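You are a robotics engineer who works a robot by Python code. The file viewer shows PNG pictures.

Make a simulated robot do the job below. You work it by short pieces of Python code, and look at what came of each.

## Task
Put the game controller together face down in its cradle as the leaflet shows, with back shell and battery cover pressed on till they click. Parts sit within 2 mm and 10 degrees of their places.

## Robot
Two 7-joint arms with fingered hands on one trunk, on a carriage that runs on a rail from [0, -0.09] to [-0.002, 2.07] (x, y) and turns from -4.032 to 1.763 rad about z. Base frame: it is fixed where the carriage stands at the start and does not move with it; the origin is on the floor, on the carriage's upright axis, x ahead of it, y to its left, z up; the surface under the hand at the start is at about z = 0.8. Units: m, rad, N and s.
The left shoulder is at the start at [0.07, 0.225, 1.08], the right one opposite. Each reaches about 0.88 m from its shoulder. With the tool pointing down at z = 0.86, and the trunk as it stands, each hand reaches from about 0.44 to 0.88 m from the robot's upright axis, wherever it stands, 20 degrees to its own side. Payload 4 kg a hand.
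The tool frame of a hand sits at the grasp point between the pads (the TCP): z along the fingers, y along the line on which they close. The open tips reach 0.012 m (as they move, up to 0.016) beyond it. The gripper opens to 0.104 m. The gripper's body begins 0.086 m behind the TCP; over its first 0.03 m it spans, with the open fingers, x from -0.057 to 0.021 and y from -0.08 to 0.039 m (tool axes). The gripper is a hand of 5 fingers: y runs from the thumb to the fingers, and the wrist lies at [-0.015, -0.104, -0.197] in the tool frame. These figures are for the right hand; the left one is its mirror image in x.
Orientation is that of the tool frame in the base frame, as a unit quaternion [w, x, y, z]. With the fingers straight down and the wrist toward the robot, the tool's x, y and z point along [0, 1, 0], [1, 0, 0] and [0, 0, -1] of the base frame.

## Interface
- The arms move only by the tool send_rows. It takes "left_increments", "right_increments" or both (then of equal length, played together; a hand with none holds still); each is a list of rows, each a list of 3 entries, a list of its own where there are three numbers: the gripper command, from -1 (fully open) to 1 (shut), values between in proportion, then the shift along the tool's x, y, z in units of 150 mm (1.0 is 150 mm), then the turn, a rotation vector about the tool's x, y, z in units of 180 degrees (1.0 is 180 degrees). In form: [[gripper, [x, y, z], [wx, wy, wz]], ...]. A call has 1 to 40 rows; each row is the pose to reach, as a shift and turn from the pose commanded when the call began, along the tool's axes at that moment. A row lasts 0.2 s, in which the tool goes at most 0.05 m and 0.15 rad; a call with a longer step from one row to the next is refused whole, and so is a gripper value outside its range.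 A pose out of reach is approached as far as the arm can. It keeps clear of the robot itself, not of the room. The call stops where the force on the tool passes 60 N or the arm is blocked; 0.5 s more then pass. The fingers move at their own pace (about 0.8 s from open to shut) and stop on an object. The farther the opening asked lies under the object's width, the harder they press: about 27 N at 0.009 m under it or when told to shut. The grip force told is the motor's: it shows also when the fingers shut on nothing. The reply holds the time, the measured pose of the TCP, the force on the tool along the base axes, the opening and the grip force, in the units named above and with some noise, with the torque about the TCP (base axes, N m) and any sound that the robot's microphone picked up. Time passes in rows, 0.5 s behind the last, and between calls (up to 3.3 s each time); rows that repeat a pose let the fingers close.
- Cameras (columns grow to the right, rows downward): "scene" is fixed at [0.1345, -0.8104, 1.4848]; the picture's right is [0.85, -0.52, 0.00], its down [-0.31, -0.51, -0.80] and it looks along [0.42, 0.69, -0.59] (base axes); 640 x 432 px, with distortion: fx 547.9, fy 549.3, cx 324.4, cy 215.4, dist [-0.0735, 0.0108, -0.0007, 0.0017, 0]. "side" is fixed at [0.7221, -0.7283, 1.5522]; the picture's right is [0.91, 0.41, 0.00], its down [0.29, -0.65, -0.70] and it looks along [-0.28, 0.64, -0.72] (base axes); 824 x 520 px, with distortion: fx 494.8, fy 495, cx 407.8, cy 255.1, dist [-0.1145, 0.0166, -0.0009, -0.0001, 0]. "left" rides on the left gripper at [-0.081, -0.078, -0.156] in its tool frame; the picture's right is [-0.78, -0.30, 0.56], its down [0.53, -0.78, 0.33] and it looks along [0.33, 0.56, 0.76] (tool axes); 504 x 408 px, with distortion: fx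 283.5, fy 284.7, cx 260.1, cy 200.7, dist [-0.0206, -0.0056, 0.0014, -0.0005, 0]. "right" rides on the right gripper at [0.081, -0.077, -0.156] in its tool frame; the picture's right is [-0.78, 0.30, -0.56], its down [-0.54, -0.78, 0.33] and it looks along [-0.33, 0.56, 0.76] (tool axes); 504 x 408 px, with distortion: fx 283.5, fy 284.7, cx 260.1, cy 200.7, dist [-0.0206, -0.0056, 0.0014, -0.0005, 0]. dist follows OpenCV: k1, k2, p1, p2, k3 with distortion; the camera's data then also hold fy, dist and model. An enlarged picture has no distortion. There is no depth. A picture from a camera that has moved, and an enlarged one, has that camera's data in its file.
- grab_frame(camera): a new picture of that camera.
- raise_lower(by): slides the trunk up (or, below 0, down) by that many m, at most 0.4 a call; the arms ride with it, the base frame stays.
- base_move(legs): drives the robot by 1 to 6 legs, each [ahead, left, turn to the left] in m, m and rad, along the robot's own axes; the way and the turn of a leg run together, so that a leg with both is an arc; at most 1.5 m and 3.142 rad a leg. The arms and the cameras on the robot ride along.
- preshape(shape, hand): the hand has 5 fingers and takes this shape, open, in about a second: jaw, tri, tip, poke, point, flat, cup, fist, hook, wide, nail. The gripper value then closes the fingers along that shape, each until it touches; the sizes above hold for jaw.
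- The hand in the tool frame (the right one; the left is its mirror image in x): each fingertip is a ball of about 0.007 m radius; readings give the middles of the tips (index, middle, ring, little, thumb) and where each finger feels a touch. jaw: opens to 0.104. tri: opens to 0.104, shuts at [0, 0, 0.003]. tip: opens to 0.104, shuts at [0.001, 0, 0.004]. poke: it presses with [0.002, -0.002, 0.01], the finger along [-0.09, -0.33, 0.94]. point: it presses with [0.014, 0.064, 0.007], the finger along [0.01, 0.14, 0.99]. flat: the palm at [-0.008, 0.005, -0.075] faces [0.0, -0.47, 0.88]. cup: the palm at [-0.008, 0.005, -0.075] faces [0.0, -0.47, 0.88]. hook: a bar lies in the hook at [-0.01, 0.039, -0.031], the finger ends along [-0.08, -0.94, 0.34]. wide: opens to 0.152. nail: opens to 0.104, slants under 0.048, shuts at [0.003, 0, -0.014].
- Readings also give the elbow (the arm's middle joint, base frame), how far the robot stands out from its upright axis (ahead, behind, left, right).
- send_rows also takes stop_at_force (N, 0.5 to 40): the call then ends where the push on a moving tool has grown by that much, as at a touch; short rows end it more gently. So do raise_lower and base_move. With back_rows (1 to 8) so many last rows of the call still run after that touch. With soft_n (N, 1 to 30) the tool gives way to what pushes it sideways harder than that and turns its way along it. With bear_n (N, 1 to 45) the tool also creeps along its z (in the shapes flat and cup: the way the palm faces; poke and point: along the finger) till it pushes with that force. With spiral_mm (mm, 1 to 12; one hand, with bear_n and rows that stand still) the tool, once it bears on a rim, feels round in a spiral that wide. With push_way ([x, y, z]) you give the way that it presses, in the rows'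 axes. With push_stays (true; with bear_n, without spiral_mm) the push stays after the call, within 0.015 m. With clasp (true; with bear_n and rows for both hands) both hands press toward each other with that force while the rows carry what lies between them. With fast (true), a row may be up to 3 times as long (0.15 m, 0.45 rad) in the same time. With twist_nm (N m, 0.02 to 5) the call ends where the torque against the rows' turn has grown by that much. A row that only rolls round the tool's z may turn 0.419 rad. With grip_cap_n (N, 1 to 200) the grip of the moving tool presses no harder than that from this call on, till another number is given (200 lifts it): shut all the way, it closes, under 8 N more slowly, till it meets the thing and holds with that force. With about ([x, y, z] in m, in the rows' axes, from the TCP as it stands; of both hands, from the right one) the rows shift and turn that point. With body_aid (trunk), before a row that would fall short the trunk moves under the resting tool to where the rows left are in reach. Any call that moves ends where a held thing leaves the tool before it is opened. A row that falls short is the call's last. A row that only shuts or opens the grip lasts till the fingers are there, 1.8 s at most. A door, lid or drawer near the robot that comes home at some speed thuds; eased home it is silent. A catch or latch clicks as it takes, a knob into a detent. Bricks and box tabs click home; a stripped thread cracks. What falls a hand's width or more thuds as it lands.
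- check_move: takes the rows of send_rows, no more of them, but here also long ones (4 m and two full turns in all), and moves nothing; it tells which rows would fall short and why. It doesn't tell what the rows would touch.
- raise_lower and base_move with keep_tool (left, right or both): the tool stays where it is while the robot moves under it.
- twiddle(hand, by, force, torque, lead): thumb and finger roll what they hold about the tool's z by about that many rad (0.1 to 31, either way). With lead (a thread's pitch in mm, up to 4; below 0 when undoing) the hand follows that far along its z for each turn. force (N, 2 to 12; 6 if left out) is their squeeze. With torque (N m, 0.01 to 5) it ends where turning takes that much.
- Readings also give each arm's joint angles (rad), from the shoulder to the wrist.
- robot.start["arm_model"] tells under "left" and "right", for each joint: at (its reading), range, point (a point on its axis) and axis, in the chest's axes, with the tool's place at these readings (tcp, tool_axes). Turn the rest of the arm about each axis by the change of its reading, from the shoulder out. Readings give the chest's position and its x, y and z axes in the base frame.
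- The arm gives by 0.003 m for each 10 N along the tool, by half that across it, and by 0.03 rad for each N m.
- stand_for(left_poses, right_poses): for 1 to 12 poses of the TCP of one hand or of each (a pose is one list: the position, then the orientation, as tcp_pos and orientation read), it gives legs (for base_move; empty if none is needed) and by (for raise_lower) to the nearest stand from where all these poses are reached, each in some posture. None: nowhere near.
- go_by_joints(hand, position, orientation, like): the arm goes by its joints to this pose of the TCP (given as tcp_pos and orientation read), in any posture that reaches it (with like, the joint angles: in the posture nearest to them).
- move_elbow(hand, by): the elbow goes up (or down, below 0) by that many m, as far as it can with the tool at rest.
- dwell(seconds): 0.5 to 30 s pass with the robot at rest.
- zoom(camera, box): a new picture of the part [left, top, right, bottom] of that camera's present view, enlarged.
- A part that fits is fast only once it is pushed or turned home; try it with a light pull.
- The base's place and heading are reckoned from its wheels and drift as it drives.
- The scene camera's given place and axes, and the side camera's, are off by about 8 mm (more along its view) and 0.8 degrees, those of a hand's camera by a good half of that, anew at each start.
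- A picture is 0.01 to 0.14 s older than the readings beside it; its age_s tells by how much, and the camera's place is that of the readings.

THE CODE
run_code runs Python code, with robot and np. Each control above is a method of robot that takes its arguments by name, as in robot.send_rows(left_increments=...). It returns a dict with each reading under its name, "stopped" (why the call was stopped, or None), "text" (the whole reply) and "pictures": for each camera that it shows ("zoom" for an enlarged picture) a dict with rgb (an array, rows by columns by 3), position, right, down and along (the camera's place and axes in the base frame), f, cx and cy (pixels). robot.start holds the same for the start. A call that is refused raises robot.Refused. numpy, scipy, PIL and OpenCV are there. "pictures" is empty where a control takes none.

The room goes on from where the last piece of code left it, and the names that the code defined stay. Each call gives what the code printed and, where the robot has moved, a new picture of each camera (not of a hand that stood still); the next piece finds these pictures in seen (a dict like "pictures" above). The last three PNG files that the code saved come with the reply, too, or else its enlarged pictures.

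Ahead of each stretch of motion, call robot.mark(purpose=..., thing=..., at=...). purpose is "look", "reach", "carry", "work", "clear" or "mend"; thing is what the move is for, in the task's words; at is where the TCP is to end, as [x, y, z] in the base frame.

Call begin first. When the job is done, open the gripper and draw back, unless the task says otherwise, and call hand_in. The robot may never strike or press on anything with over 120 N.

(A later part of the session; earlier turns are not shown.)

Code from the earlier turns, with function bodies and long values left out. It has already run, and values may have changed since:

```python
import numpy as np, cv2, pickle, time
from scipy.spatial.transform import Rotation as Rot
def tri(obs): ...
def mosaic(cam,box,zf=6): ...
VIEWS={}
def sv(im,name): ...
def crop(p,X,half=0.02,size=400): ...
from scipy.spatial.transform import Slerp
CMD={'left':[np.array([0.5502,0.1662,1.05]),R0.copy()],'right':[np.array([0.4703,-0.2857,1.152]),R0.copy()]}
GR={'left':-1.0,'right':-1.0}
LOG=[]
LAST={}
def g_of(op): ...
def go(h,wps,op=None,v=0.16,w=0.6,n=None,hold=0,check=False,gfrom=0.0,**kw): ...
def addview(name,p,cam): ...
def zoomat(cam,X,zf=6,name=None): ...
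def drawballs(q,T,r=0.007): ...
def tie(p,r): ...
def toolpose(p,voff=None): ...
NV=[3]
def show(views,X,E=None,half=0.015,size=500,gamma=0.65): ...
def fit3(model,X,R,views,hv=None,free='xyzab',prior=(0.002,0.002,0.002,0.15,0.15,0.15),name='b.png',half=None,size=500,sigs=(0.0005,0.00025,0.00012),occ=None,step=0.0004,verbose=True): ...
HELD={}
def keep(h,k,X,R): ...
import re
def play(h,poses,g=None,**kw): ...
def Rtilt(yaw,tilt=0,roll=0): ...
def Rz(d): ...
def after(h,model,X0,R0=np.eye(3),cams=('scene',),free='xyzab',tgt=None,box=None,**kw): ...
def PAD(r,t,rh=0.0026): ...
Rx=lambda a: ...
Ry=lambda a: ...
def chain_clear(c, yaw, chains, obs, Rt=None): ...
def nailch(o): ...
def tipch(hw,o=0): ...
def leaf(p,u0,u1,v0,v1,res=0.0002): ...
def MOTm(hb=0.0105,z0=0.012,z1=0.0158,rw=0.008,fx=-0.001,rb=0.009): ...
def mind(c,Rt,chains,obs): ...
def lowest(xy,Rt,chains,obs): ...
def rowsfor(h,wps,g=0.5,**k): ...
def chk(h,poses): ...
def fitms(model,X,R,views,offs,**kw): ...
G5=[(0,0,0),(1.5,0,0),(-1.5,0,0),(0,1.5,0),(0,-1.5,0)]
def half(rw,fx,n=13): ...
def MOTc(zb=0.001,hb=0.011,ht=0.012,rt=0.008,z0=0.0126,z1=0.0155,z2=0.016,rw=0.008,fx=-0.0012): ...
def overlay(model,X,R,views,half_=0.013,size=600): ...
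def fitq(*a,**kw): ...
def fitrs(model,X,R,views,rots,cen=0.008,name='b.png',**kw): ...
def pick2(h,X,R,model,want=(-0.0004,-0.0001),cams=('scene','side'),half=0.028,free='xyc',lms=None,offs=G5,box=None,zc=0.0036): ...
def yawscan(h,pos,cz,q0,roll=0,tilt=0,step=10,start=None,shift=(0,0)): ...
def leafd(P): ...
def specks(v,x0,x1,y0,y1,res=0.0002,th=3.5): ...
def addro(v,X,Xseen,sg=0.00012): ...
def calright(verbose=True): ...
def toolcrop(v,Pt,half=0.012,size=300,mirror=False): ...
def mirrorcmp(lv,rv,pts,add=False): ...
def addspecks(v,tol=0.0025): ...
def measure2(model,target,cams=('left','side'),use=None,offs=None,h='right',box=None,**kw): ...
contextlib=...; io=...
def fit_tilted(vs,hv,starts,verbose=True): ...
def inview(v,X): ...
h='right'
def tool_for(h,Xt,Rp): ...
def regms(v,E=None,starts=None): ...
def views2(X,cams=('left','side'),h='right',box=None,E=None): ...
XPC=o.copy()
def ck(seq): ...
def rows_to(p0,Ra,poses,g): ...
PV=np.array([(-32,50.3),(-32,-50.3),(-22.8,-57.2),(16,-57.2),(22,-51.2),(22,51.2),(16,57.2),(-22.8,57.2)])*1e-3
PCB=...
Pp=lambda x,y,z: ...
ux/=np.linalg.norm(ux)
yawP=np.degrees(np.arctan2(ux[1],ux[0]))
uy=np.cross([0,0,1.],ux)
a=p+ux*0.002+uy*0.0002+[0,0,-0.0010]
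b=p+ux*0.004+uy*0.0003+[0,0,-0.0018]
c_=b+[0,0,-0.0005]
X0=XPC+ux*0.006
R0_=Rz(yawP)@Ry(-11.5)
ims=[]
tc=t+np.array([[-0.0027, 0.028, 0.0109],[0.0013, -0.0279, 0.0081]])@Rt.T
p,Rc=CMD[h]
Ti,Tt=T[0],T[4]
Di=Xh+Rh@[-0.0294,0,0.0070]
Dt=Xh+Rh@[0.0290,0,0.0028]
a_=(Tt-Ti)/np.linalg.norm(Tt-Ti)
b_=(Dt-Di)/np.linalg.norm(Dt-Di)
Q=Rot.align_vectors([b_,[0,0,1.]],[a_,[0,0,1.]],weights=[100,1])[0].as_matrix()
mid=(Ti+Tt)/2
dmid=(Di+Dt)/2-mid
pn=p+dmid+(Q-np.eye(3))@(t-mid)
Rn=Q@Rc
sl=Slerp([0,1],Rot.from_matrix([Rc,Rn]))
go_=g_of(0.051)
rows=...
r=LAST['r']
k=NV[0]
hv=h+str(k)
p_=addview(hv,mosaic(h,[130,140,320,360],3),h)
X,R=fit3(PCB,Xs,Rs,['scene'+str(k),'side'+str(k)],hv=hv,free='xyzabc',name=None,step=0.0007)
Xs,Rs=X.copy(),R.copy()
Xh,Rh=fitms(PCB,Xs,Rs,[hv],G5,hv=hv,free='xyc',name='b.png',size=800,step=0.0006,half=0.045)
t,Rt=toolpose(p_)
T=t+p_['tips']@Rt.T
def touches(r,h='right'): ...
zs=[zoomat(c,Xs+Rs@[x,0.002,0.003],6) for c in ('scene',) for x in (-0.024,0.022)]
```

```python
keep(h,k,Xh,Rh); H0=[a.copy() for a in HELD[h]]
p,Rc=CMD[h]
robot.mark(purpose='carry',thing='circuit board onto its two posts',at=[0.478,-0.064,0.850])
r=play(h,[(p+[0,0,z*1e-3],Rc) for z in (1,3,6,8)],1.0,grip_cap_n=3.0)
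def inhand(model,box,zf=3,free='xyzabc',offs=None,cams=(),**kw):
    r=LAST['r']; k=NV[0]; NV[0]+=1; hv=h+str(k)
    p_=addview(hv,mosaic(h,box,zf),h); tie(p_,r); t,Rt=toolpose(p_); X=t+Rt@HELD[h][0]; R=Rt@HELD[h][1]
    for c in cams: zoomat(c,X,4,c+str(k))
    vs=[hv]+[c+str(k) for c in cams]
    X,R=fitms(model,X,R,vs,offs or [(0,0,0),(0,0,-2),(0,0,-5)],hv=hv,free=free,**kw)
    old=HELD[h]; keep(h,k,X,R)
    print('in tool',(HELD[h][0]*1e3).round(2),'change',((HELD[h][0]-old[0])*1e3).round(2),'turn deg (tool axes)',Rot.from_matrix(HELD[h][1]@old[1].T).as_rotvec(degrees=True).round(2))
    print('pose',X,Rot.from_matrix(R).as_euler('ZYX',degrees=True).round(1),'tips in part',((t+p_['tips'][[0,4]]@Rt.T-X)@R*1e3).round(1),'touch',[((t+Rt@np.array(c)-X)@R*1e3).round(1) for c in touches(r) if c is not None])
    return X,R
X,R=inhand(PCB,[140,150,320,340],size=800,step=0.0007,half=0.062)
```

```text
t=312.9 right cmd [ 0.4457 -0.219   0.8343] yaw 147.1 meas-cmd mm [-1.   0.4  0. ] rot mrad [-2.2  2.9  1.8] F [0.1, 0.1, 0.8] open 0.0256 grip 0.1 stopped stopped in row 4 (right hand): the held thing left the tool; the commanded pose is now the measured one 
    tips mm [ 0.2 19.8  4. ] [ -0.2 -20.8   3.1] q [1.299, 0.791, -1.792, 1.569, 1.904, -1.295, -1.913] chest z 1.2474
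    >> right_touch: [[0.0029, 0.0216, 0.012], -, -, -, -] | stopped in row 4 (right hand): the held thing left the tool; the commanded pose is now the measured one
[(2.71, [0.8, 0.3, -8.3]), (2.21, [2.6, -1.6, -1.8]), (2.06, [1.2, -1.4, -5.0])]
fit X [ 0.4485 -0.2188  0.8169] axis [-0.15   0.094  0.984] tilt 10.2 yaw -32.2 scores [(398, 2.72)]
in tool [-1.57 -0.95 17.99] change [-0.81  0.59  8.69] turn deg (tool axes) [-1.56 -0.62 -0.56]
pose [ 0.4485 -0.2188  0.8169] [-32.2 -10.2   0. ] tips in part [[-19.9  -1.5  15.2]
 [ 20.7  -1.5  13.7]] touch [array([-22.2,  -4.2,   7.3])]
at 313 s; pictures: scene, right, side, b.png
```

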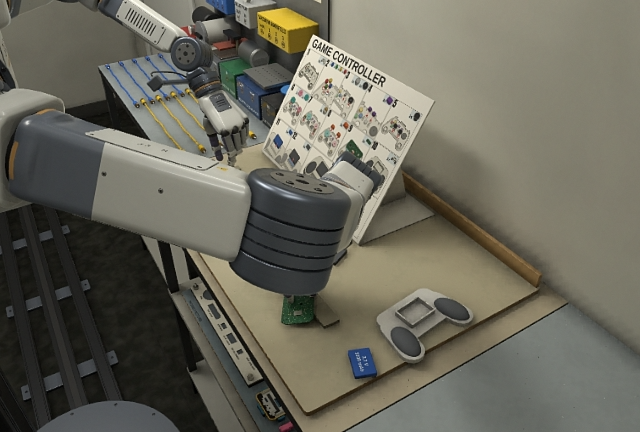

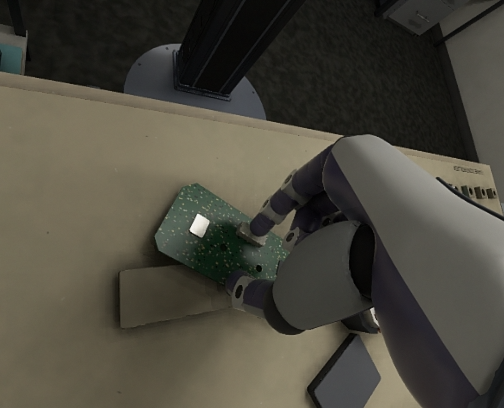

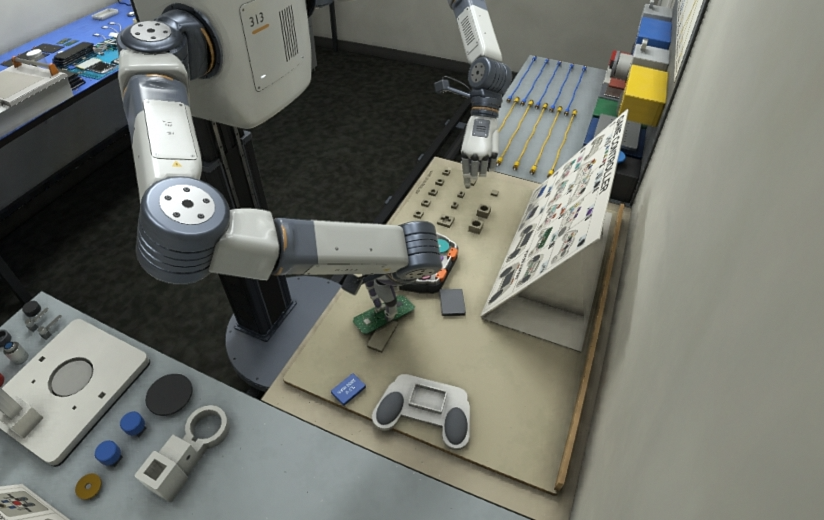

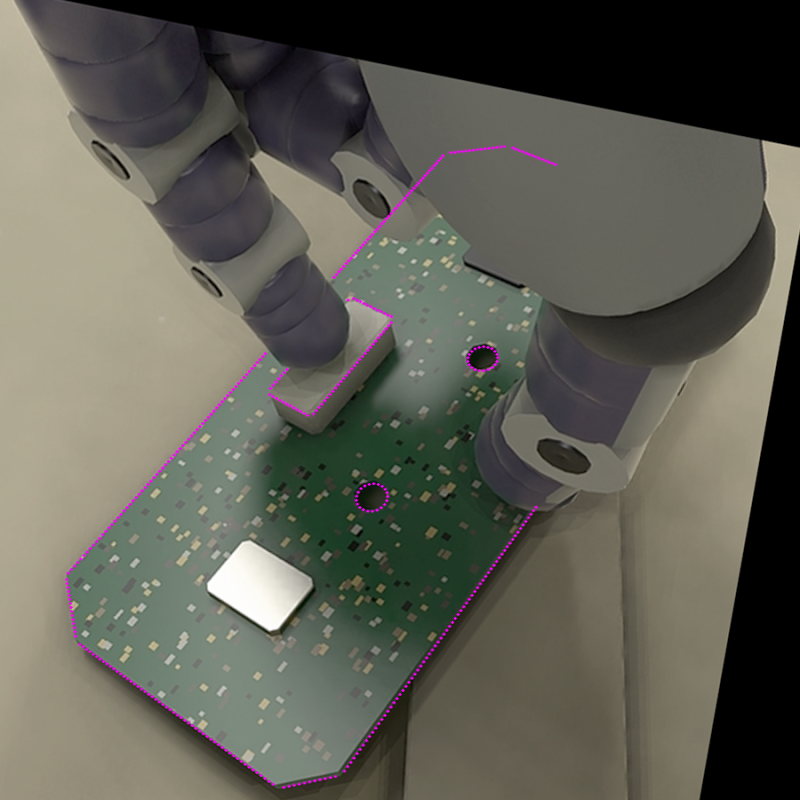

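```python
for i,l in enumerate(LOG):
    d_=l[2]; hh=l[0]
    if d_.get(hh+'_shape')=='nail':
        ft=np.array(d_[hh+'_fingertips'])*1e3
        print(i,hh,d_['time_s'],'open',d_[hh+'_opening'],'grip',d_[hh+'_gripper_force'],'idx',ft[0].round(1),'thb',ft[4].round(1),'tcp z',d_[hh+'_tcp_pos'][2],d_.get(hh+'_touch'))
print([(v,VIEWS[v]['tips'][[0,4]].round(4).tolist()) for v in VIEWS if 'tips' in VIEWS[v] and VIEWS[v]['tips'][0][2]<-0.002])
```

```text
81 left 163.9 open 0.1018 grip 0.0 idx [-0.9 57.3  3.3] thb [  0.6 -59.9   1.6] tcp z 0.877 None
82 left 166.7 open 0.0411 grip 0.0 idx [ -0.4  27.6 -13.8] thb [ -1.3 -28.3 -14.6] tcp z 0.8363 None
83 left 169.7 open 0.0405 grip 0.1 idx [ -0.4  27.6 -13.8] thb [ -1.3 -28.3 -14.6] tcp z 0.8038 [[-0.0048, 0.0228, -0.0062], None, None, None, None]
84 left 171.9 open 0.0245 grip 4.6 idx [ -2.9  18.8 -13.7] thb [ -1.9 -21.1 -14.9] tcp z 0.8028 [[-0.0012, 0.0142, -0.0082], None, None, None, [0.0006, -0.015, -0.0064]]
85 left 173.3 open 0.0236 grip 3.3 idx [ -1.9  19.3 -12.8] thb [ -2.2 -21.4 -14.7] tcp z 0.8313 [[0.0001, 0.0137, -0.0081], None, None, None, [0.0009, -0.0151, -0.0073]]
86 left 178.7 open 0.0237 grip 4.0 idx [ -1.9  19.3 -12.8] thb [ -2.2 -21.4 -14.7] tcp z 0.8305 [[0.0002, 0.0137, -0.0079], None, None, None, [0.0012, -0.0163, -0.0076]]
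87 left 179.9 open 0.0237 grip 3.5 idx [ -1.9  19.3 -12.8] thb [ -2.2 -21.4 -14.7] tcp z 0.8289 [[0.0001, 0.0135, -0.0083], None, None, None, [0.0008, -0.0157, -0.007]]
88 left 181.5 open 0.0338 grip 0.1 idx [ -1.9  25.2 -13.6] thb [ -3.  -25.1 -14.9] tcp z 0.828 None
89 left 182.9 open 0.0338 grip 0.1 idx [ -1.9  25.2 -13.6] thb [ -3.  -25.1 -14.9] tcp z 0.8721 None
[('left82', [[-0.0004, 0.0276, -0.0138], [-0.0013, -0.0283, -0.0146]]), ('left82m', [[-0.0004, 0.0276, -0.0138], [-0.0013, -0.0283, -0.0146]]), ('left83', [[-0.0004, 0.0276, -0.0138], [-0.0013, -0.0283, -0.0146]]), ('left84', [[-0.0029, 0.0188, -0.0137], [-0.0019, -0.0211, -0.0149]]), ('left85', [[-0.0019, 0.0193, -0.0128], [-0.0022, -0.0214, -0.0147]]), ('left86', [[-0.0019, 0.0193, -0.0128], [-0.0022, -0.0214, -0.0147]]), ('left87', [[-0.0019, 0.0193, -0.0128], [-0.0022, -0.0214, -0.0147]]), ('left88', [[-0.0019, 0.0252, -0.0136], [-0.003, -0.0251, -0.0149]]), ('left88m', [[-0.0019, 0.0252, -0.0136], [-0.003, -0.0251, -0.0149]])]
at 313 s; pictures: none, as the robot has not moved
```

```python
for c in ('scene','side'): zoomat(c,Xs,6,c+'P2')
Xs,Rs=fit3(PCB,Xs,Rs,['sceneP2','sideP2'],hv=h+str(NV[0]-1),free='xyzabc',name=None,step=0.0007)
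ux=np.r_[Rs[:2,0],0]; ux/=np.linalg.norm(ux); yawP=np.degrees(np.arctan2(ux[1],ux[0])); uy=np.cross([0,0,1.],ux)
I0=Xs+Rs@[-0.0295,-0.001,0.0080]; print(I0,yawP)
RP=Rtilt(yawP+180,3,0); iv=np.array([0,0.0392,0.0038])
def at_idx(s,dz,Rr=None): 
    Rr=RP if Rr is None else Rr
    return I0+ux*s*1e-3+[0,0,dz*1e-3]-Rr@iv
p,Rc=CMD[h]
print('thumb at start',at_idx(-4,0.5)+RP@[0,-0.040,0.0025])
robot.mark(purpose='mend',thing='circuit board, slid flat onto its block for a sure grip',at=[float(v) for v in at_idx(11,4)])
ps=[(p+[0,0,0.002],Rc),(p+[0,0,0.003],Rc)]
a=at_idx(-5,7); b=at_idx(-4,2); 
ps+=[(a,RP),(b,RP),(at_idx(-2,0.3),RP),(at_idx(1,0),RP),(at_idx(4,0.1),RP),(at_idx(7,0.6),RP),(at_idx(9.5,2.6),RP),(at_idx(11,4),RP),(at_idx(11,4),RP)]
gs=[g_of(0.026),g_of(0.05)]+[g_of(0.064)]*9
r=play(h,ps,gs)
def pcb_now(Xg,Rg,offs=None,name='b.png'):
    r=LAST['r']; k=NV[0]; NV[0]+=1; hv=h+str(k)
    p_=addview(hv,mosaic(h,[120,130,340,370],3),h); tie(p_,r)
    for c in ('scene','side'): zoomat(c,Xg,6,c+str(k))
    sv(np.hstack([show([hv,'scene'+str(k),'side'+str(k)],Xg,half=0.068,size=600,gamma=0.75)]),'a.png')
    return k,hv
k,hv=pcb_now(Xs+ux*0.01,Rs)
```

```text
fit X [ 0.4484 -0.2193  0.8177] axis [-0.171  0.114  0.979] tilt 11.9 yaw -32.4 scores [(440, 2.02), (456, 2.51)]
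[ 0.4221 -0.2038  0.8195] -32.36517726731301
thumb at start [ 0.4855 -0.2439  0.8255]
t=315.5 right cmd [ 0.4643 -0.2305  0.8294] yaw 147.6 meas-cmd mm [-0.  -0.3 -0.6] rot mrad [-2.7  4.6  2.7] F [-0.5, 0.8, 0.1] open 0.0651 grip 0.0 stopped None 
    tips mm [-0.2 39.1  4. ] [ -0.1 -39.8   3.1] q [1.271, 0.75, -1.759, 1.405, 1.977, -1.384, -2.042] chest z 1.2474
    >> right_touch: [[-0.0004, 0.0345, 0.0075], -, -, -, -]
at 315 s; pictures: scene, right, side, a.png
```

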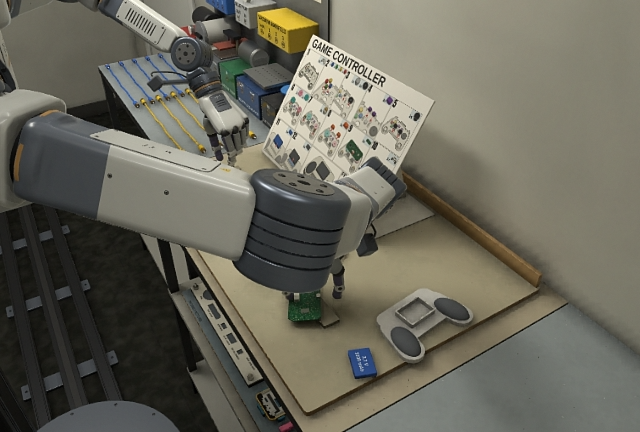

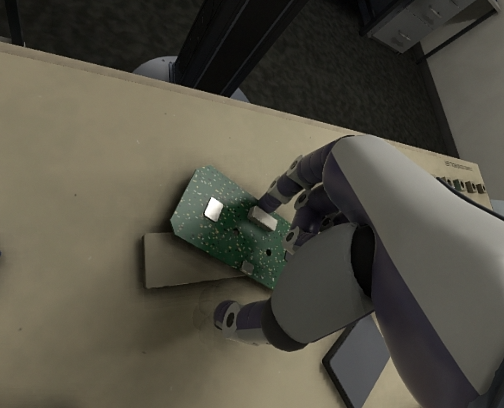

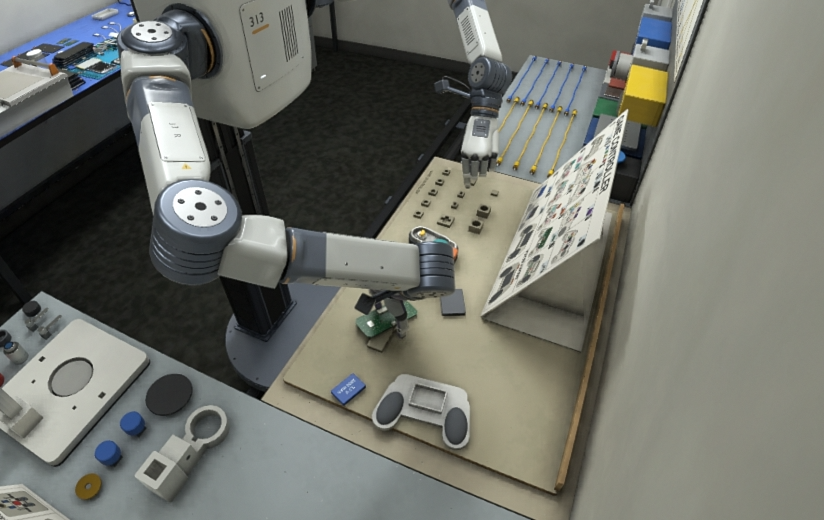

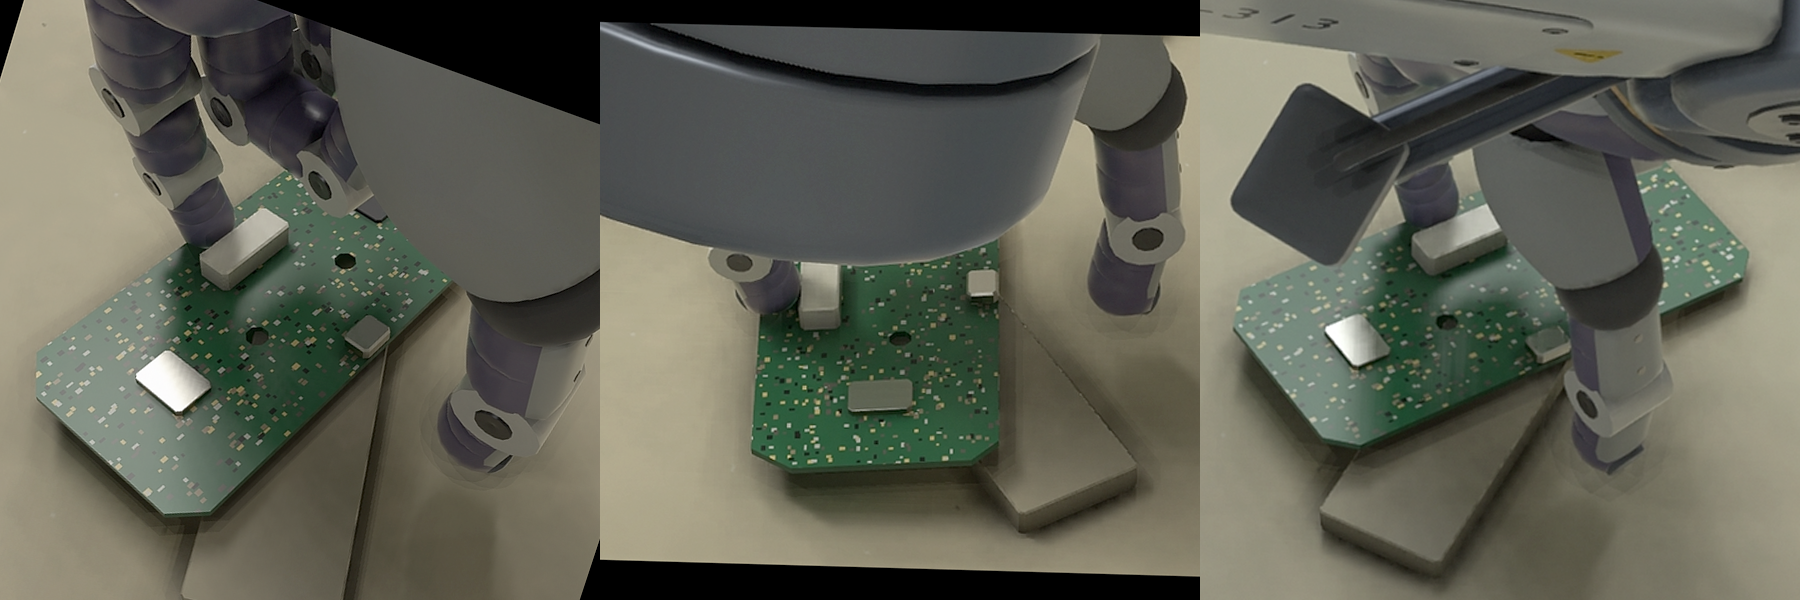

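```python
def crop_pts(views,C,half,size,pts):
    qs=[crop(VIEWS[v],C,half,size) for v in views]
    return {n:tri([(q,*uv) for q,uv in zip(qs,o) if uv is not None])[0] for n,o in pts.items()}
def kabsch(A,B):
    ca,cb=A.mean(0),B.mean(0); Rr=Rot.align_vectors(B-cb,A-ca)[0].as_matrix(); return cb-Rr@ca,Rr
PM=dict(h1=(0,15,0),h2=(0,-15,0),u=(18.3,0,3.3),can=(-3.8,-36.1,2),e2f=(16,-57.2,0),e2n=(-22.8,-57.2,0))
P3=crop_pts([hv,'scene'+str(k),'side'+str(k)],Xs+ux*0.01,0.068,600,dict(h2=[(257,336),(300,339),(247,323)],u=[(367,331),(383,283),(348,339)],can=[(173,381),(280,395),(158,340)],e2f=[(163,514),(373,463),(128,441)],e2n=[(37,400),(190,467),(33,332)]))
X,R=kabsch(np.array([PM[n] for n in P3])*1e-3,np.array(list(P3.values())))
X,R=fit3(PCB,X,R,[hv,'scene'+str(k),'side'+str(k)],hv=hv,free='xyzabc',size=600,step=0.0007)
def pcb_rep(X,R):
    t,Rt=toolpose(VIEWS[hv]); T=t+VIEWS[hv]['tips'][[0,4]]@Rt.T
    print('euler',Rot.from_matrix(R).as_euler('ZYX',degrees=True).round(1),'COM',(X+R@[-0.0055,0,0]).round(4),'tips',((T-X)@R*1e3).round(1))
    print('bottom heights',((X+np.c_[PV,np.full(8,-0.0016)]@R.T)[:,2]*1e3-809.6).round(1))
pcb_rep(X,R)
```

```text
fit X [ 0.4573 -0.2243  0.8181] axis [-0.009  0.127  0.992] tilt 7.3 yaw -29.6 scores [(584, 2.17), (564, 1.72), (500, 2.18)]
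euler [-29.6  -4.1  -6.1] COM [ 0.4525 -0.2216  0.8177] tips [[-29.   -1.    7.2]
 [ 49.8  -4.6   6.2]]
bottom heights [-0.6 10.  11.4 14.1 13.9  3.1  2.1 -0.7]
at 315 s; pictures: b.png
```

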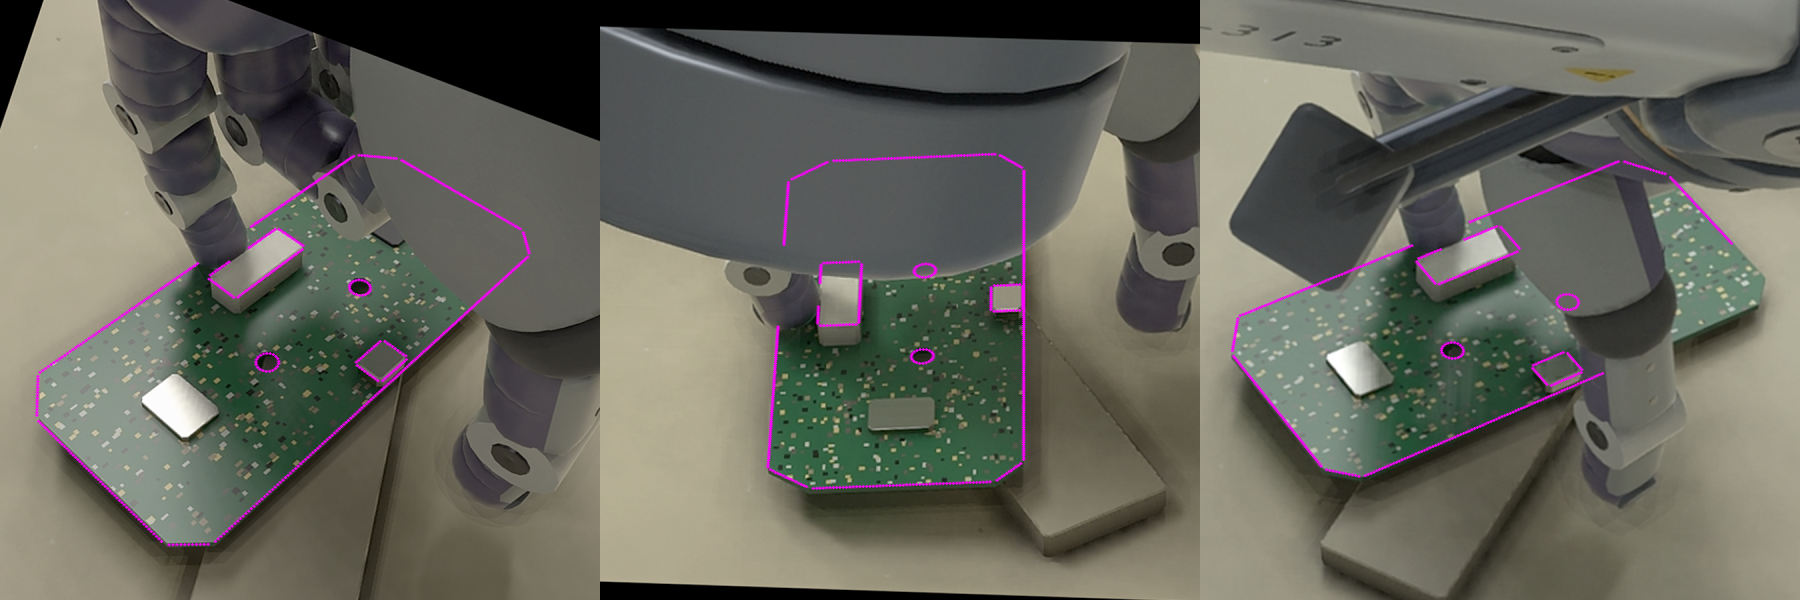

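```python
p,Rc=CMD[h]; dirp=np.array([np.cos(np.radians(-33)),np.sin(np.radians(-33)),0])
robot.mark(purpose='mend',thing='circuit board, slid flat onto its block for a sure grip',at=[float(v) for v in p+dirp*0.014+[0,0,0.0028]])
r=play(h,[(p+dirp*s*1e-3+[0,0,z*1e-3],Rc) for s,z in [(1.5,0.5),(4,1.4),(7,2.4),(10,2.7),(12.5,2.8),(14,2.8),(14,2.8)]])
Xg=np.r_[X[:2]+dirp[:2]*0.014,0.8182]
k,hv=pcb_now(Xg,R)
out=[]
for yw in (-33,-29,-25,-21):
    f=io.StringIO()
    with contextlib.redirect_stdout(f): Xi,Ri=fit3(PCB,Xg,Rz(yw),[hv,'scene'+str(k),'side'+str(k)],hv=hv,free='xyzabc',name=None,step=0.001,sigs=(0.001,0.0005,0.00025,0.00012))
    sc=re.findall(r'\((\d+), ([\d.]+)\)',f.getvalue()); out.append((sum(int(a)*float(b) for a,b in sc)/sum(int(a) for a,b in sc),Xi,Ri))
out.sort(key=lambda a:-a[0]); print([round(o[0],2) for o in out])
X,R=fit3(PCB,out[0][1],out[0][2],[hv,'scene'+str(k),'side'+str(k)],hv=hv,free='xyzabc',size=600,step=0.0007,sigs=(0.00025,0.00012))
pcb_rep(X,R)
```

```text
t=316.9 right cmd [ 0.4761 -0.2382  0.8322] yaw 147.6 meas-cmd mm [-0.9  1.5  0.3] rot mrad [-1.7  2.8  0. ] F [-0.1, 0.3, 0.5] open 0.0651 grip 0.1 stopped None 
    tips mm [-0.2 39.1  4. ] [ -0.1 -39.8   3.1] q [1.272, 0.738, -1.747, 1.356, 1.984, -1.412, -2.072] chest z 1.2474
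[1.94, 1.85, 1.8, 1.79]
fit X [ 0.4689 -0.2289  0.8193] axis [ 0.003 -0.017  1.   ] tilt 1.0 yaw -25.3 scores [(592, 1.92), (555, 1.89), (528, 2.0)]
euler [-25.3   0.6   0.8] COM [ 0.4639 -0.2266  0.8193] tips [[-29.7   0.6   7.3]
 [ 48.4  -8.9  13. ]]
bottom heights [9.1 7.7 7.5 7.1 7.1 8.6 8.8 9.2]
at 317 s; pictures: scene, right, side, a.png, b.png
```

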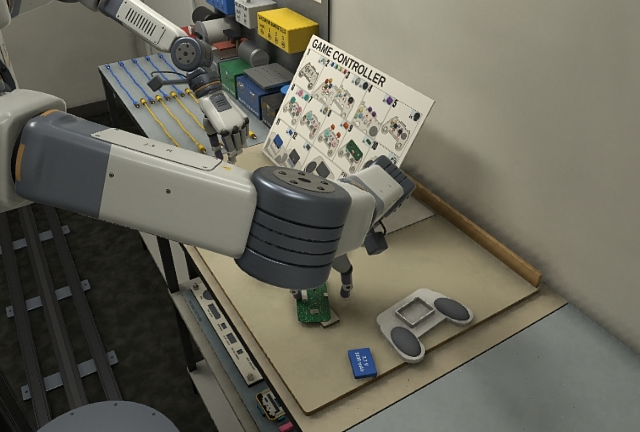

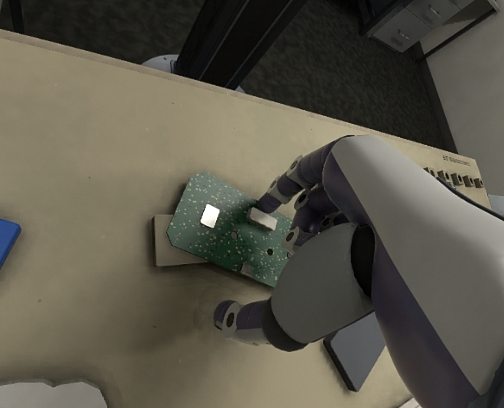

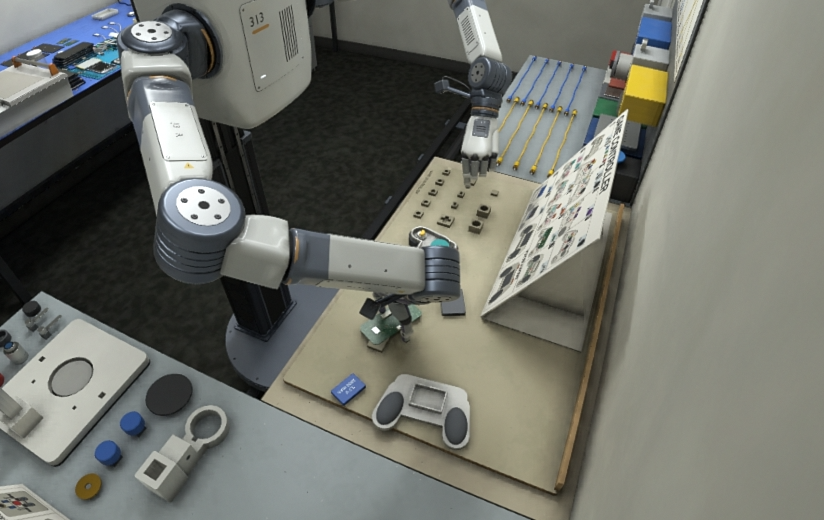

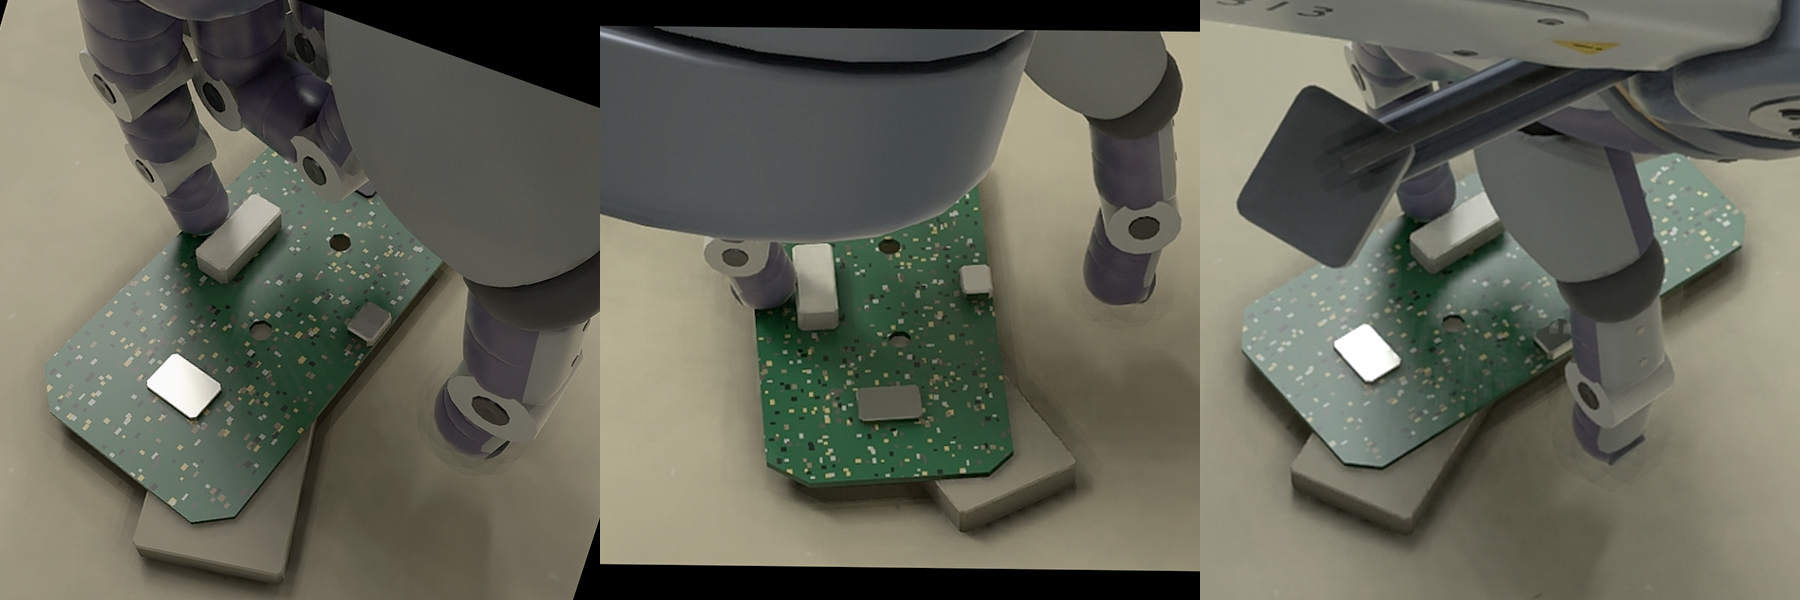

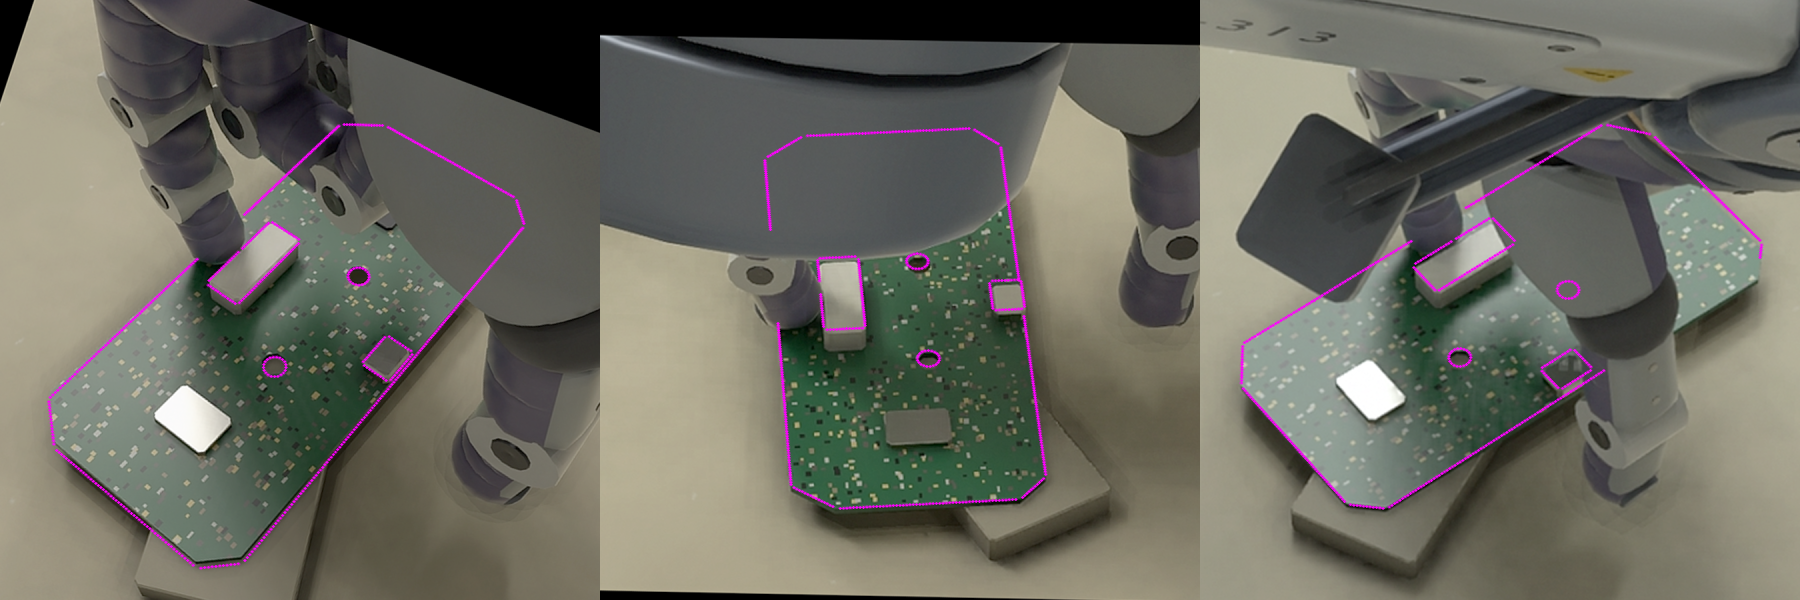

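```python
Xs,Rs=fitms(PCB,np.r_[X[:2]+[0.0003,-0.0007],0.8182],Rz(-25.3),['scene'+str(k),'side'+str(k)],[(0,0,0),(0,0,0.6),(0,0,-0.6)],hv=hv,free='xyzc',name=None,step=0.0007)
yawP=np.degrees(np.arctan2(Rs[1,0],Rs[0,0])); ux=Rs[:,0].copy(); uy=Rs[:,1].copy()
RP=Rtilt(yawP+180,0.4,0)
tgt=Xs+Rs@[-0.0050,0,0]; tgt[2]=0.8096+0.0128
p,Rc=CMD[h]
robot.mark(purpose='reach',thing='circuit board',at=[float(v) for v in tgt])
a=tgt.copy(); a[2]=p[2]-0.0005
r=go(h,[(p+(a-p)*0.5+[0,0,0.001],Slerp([0,1],Rot.from_matrix([Rc,RP]))(0.6).as_matrix(),0.25),(a-[0,0,0.002],RP,0.3),(tgt,RP,0.5)],v=0.04,hold=2)
k,hv=pcb_now(Xs,Rs)
Xh,Rh=fitms(PCB,Xs,Rs,[hv],G5,hv=hv,free='xyc',name=None,step=0.0007); print('seen-stereo',((Xh-Xs)*1e3).round(2)); pcb_rep(Xh,Rh)
t,Rt=toolpose(VIEWS[hv]); T=t+VIEWS[hv]['tips'][[0,4]]@Rt.T
zs=[zoomat('scene',Xs+Rs@[x,0.0,0.0],6) for x in (-0.036,0.026)]
ims=[]
for q,c in ((zs[0],Xs+Rs@[-0.037,0,0]),(zs[1],Xs+Rs@[0.027,0,0]),(VIEWS[hv],Xh+Rh@[-0.037,0,0])):
    q=crop(q,c,0.02,600); q['rgb']=(255*(q['rgb']/255.)**0.7).astype(np.uint8); ims.append(drawballs(q,T))
sv(np.hstack(ims),'b.png')
```

```text
[(2.21, [-0.1, 0.6, 0.2]), (2.21, [-0.1, 0.6, 0.2]), (2.21, [-0.1, 0.6, 0.2])]
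fit X [ 0.4691 -0.2291  0.8184] axis [0. 0. 1.] tilt 0.0 yaw -25.8 scores [(560, 2.12), (528, 2.3)]
t=318.6 right cmd [ 0.4646 -0.2269  0.8224] yaw 154.2 meas-cmd mm [-1.3  1.6  1.3] rot mrad [-3.3 -2.4 -1.2] F [-0.1, 0.5, -0.7] open 0.065 grip 0.0 stopped None 
    tips mm [-0.2 39.1  4. ] [ -0.1 -39.8   3.1] q [1.264, 0.693, -1.777, 1.337, 1.995, -1.445, -2.157] chest z 1.2476
    >> left_mean force: [-0.08, -0.14, 0.24] | right_mean force: [0.25, -0.21, -0.44]
[(2.16, [-0.2, 1.2, 0.0]), (2.16, [-0.3, 1.2, 0.0]), (2.16, [-0.3, 1.2, 0.0]), (2.16, [-0.3, 1.1, 0.0]), (2.15, [-0.3, 1.2, 0.0])]
fit X [ 0.4688 -0.2279  0.8184] axis [0. 0. 1.] tilt 0.0 yaw -25.7 scores [(616, 2.15)]
seen-stereo [-0.31  1.23  0.  ]
euler [-25.7   0.    0. ] COM [ 0.4639 -0.2255  0.8184] tips [[-45.1   0.4   0.7]
 [ 33.8   0.1   2.4]]
bottom heights [7.2 7.2 7.2 7.2 7.2 7.2 7.2 7.2]
at 319 s; pictures: scene, right, side, a.png, b.png
```

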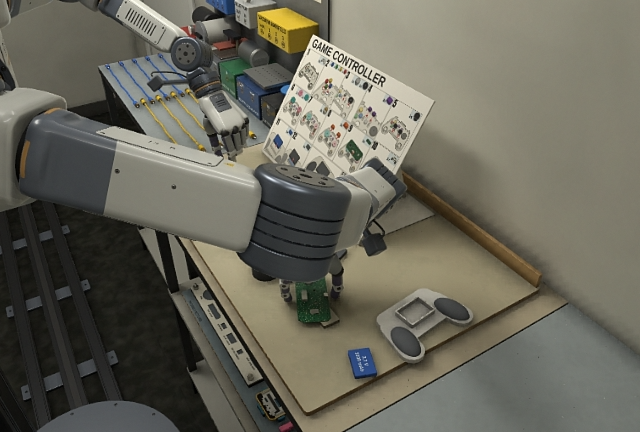

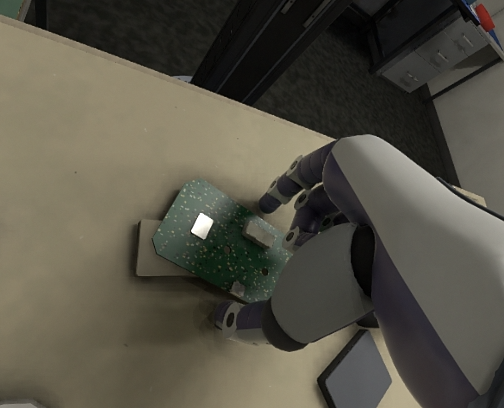

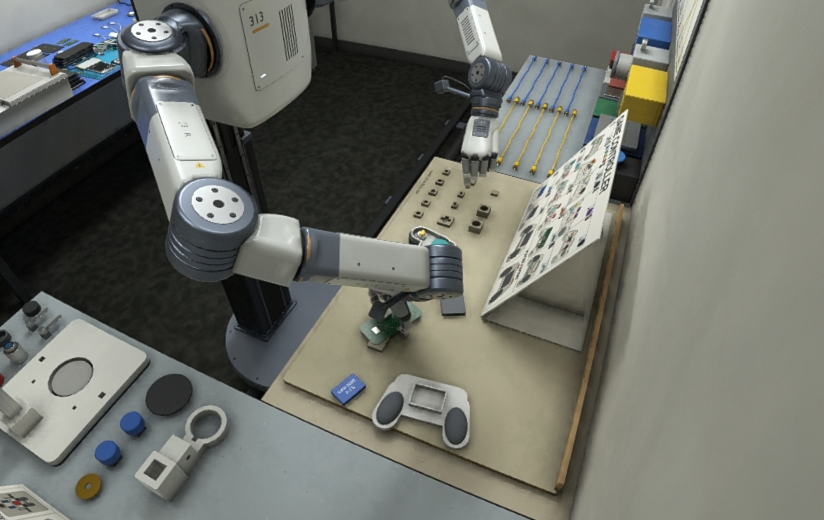

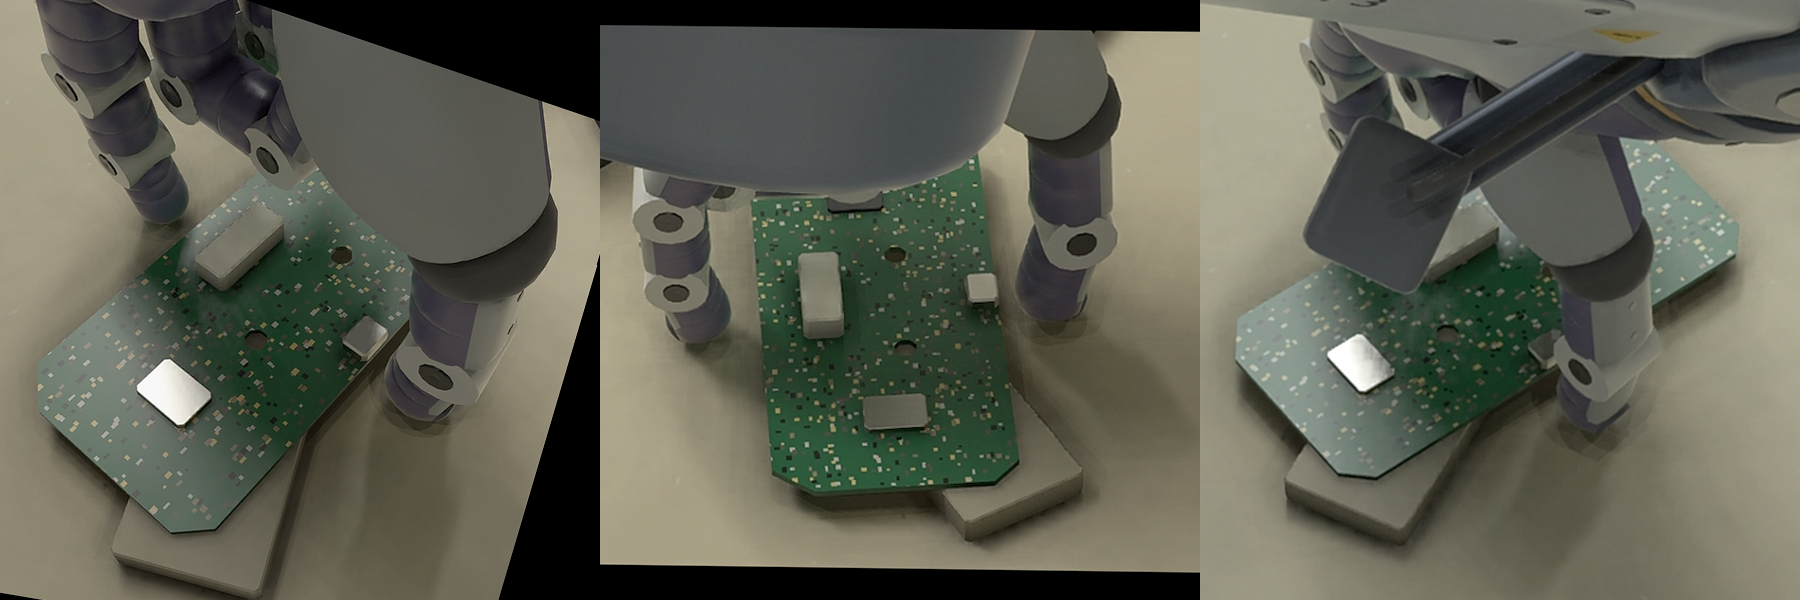

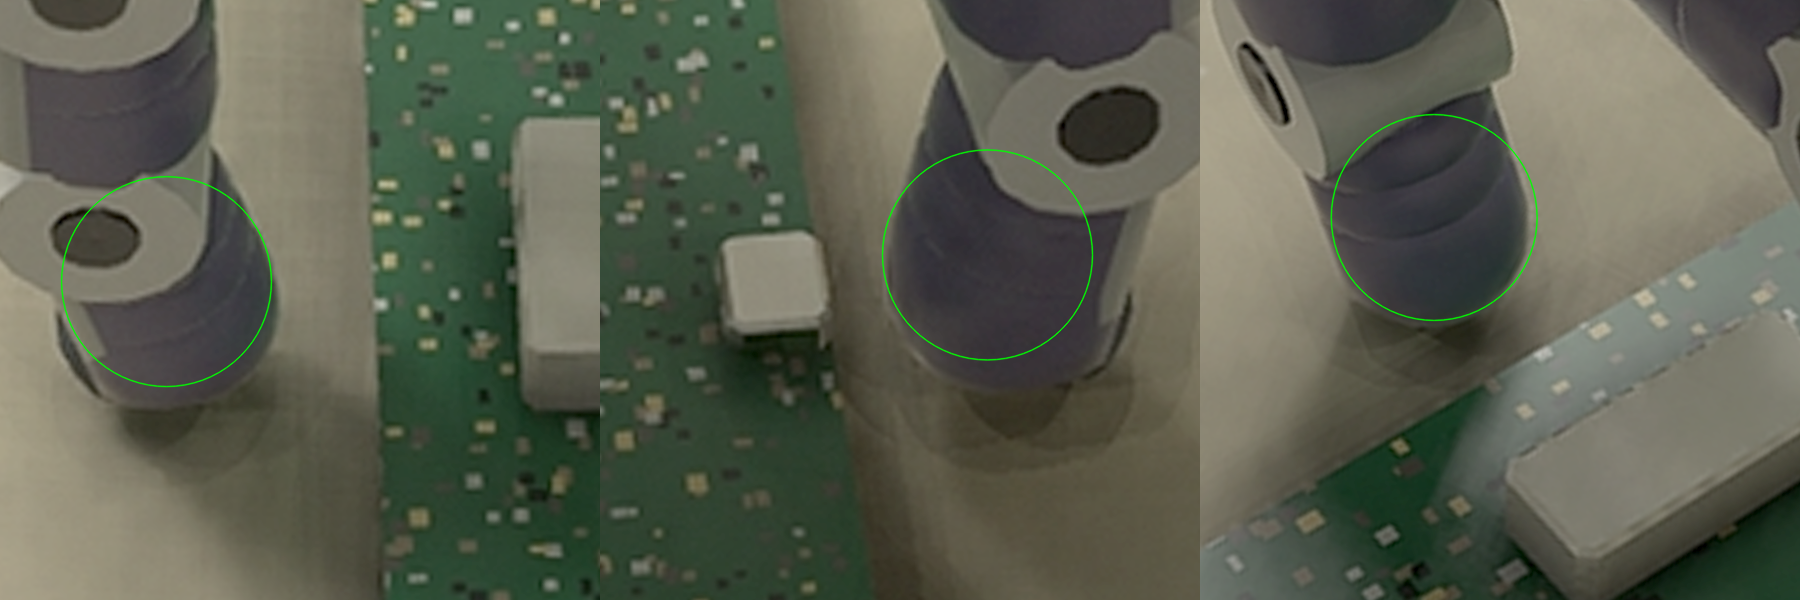

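```python
p,Rc=CMD[h]
q_=p+ux*0.0005+[0,0,-0.0011]
r=play(h,[(q_,Rc)]*3,GR[h])
tc=touches(r); print(tc)
```

```text
t=319.3 right cmd [ 0.4651 -0.2271  0.8213] yaw 154.2 meas-cmd mm [-0.3  1.8  1.1] rot mrad [-3.3 -2.4 -1.2] F [-0.7, 1.1, -0.2] open 0.0651 grip 0.1 stopped None 
    tips mm [-0.2 39.1  4. ] [ -0.1 -39.8   3.1] q [1.26, 0.691, -1.775, 1.33, 1.995, -1.447, -2.161] chest z 1.2476
    >> left_mean force: [0.01, 0.19, -0.01] | right_mean force: [-0.48, 0.24, 1.08] | right_touch: [[0.0026, 0.0427, 0.012], -, -, -, -]
[[0.0026, 0.0427, 0.012], None, None, None, None]
at 319 s; pictures: scene, side
```

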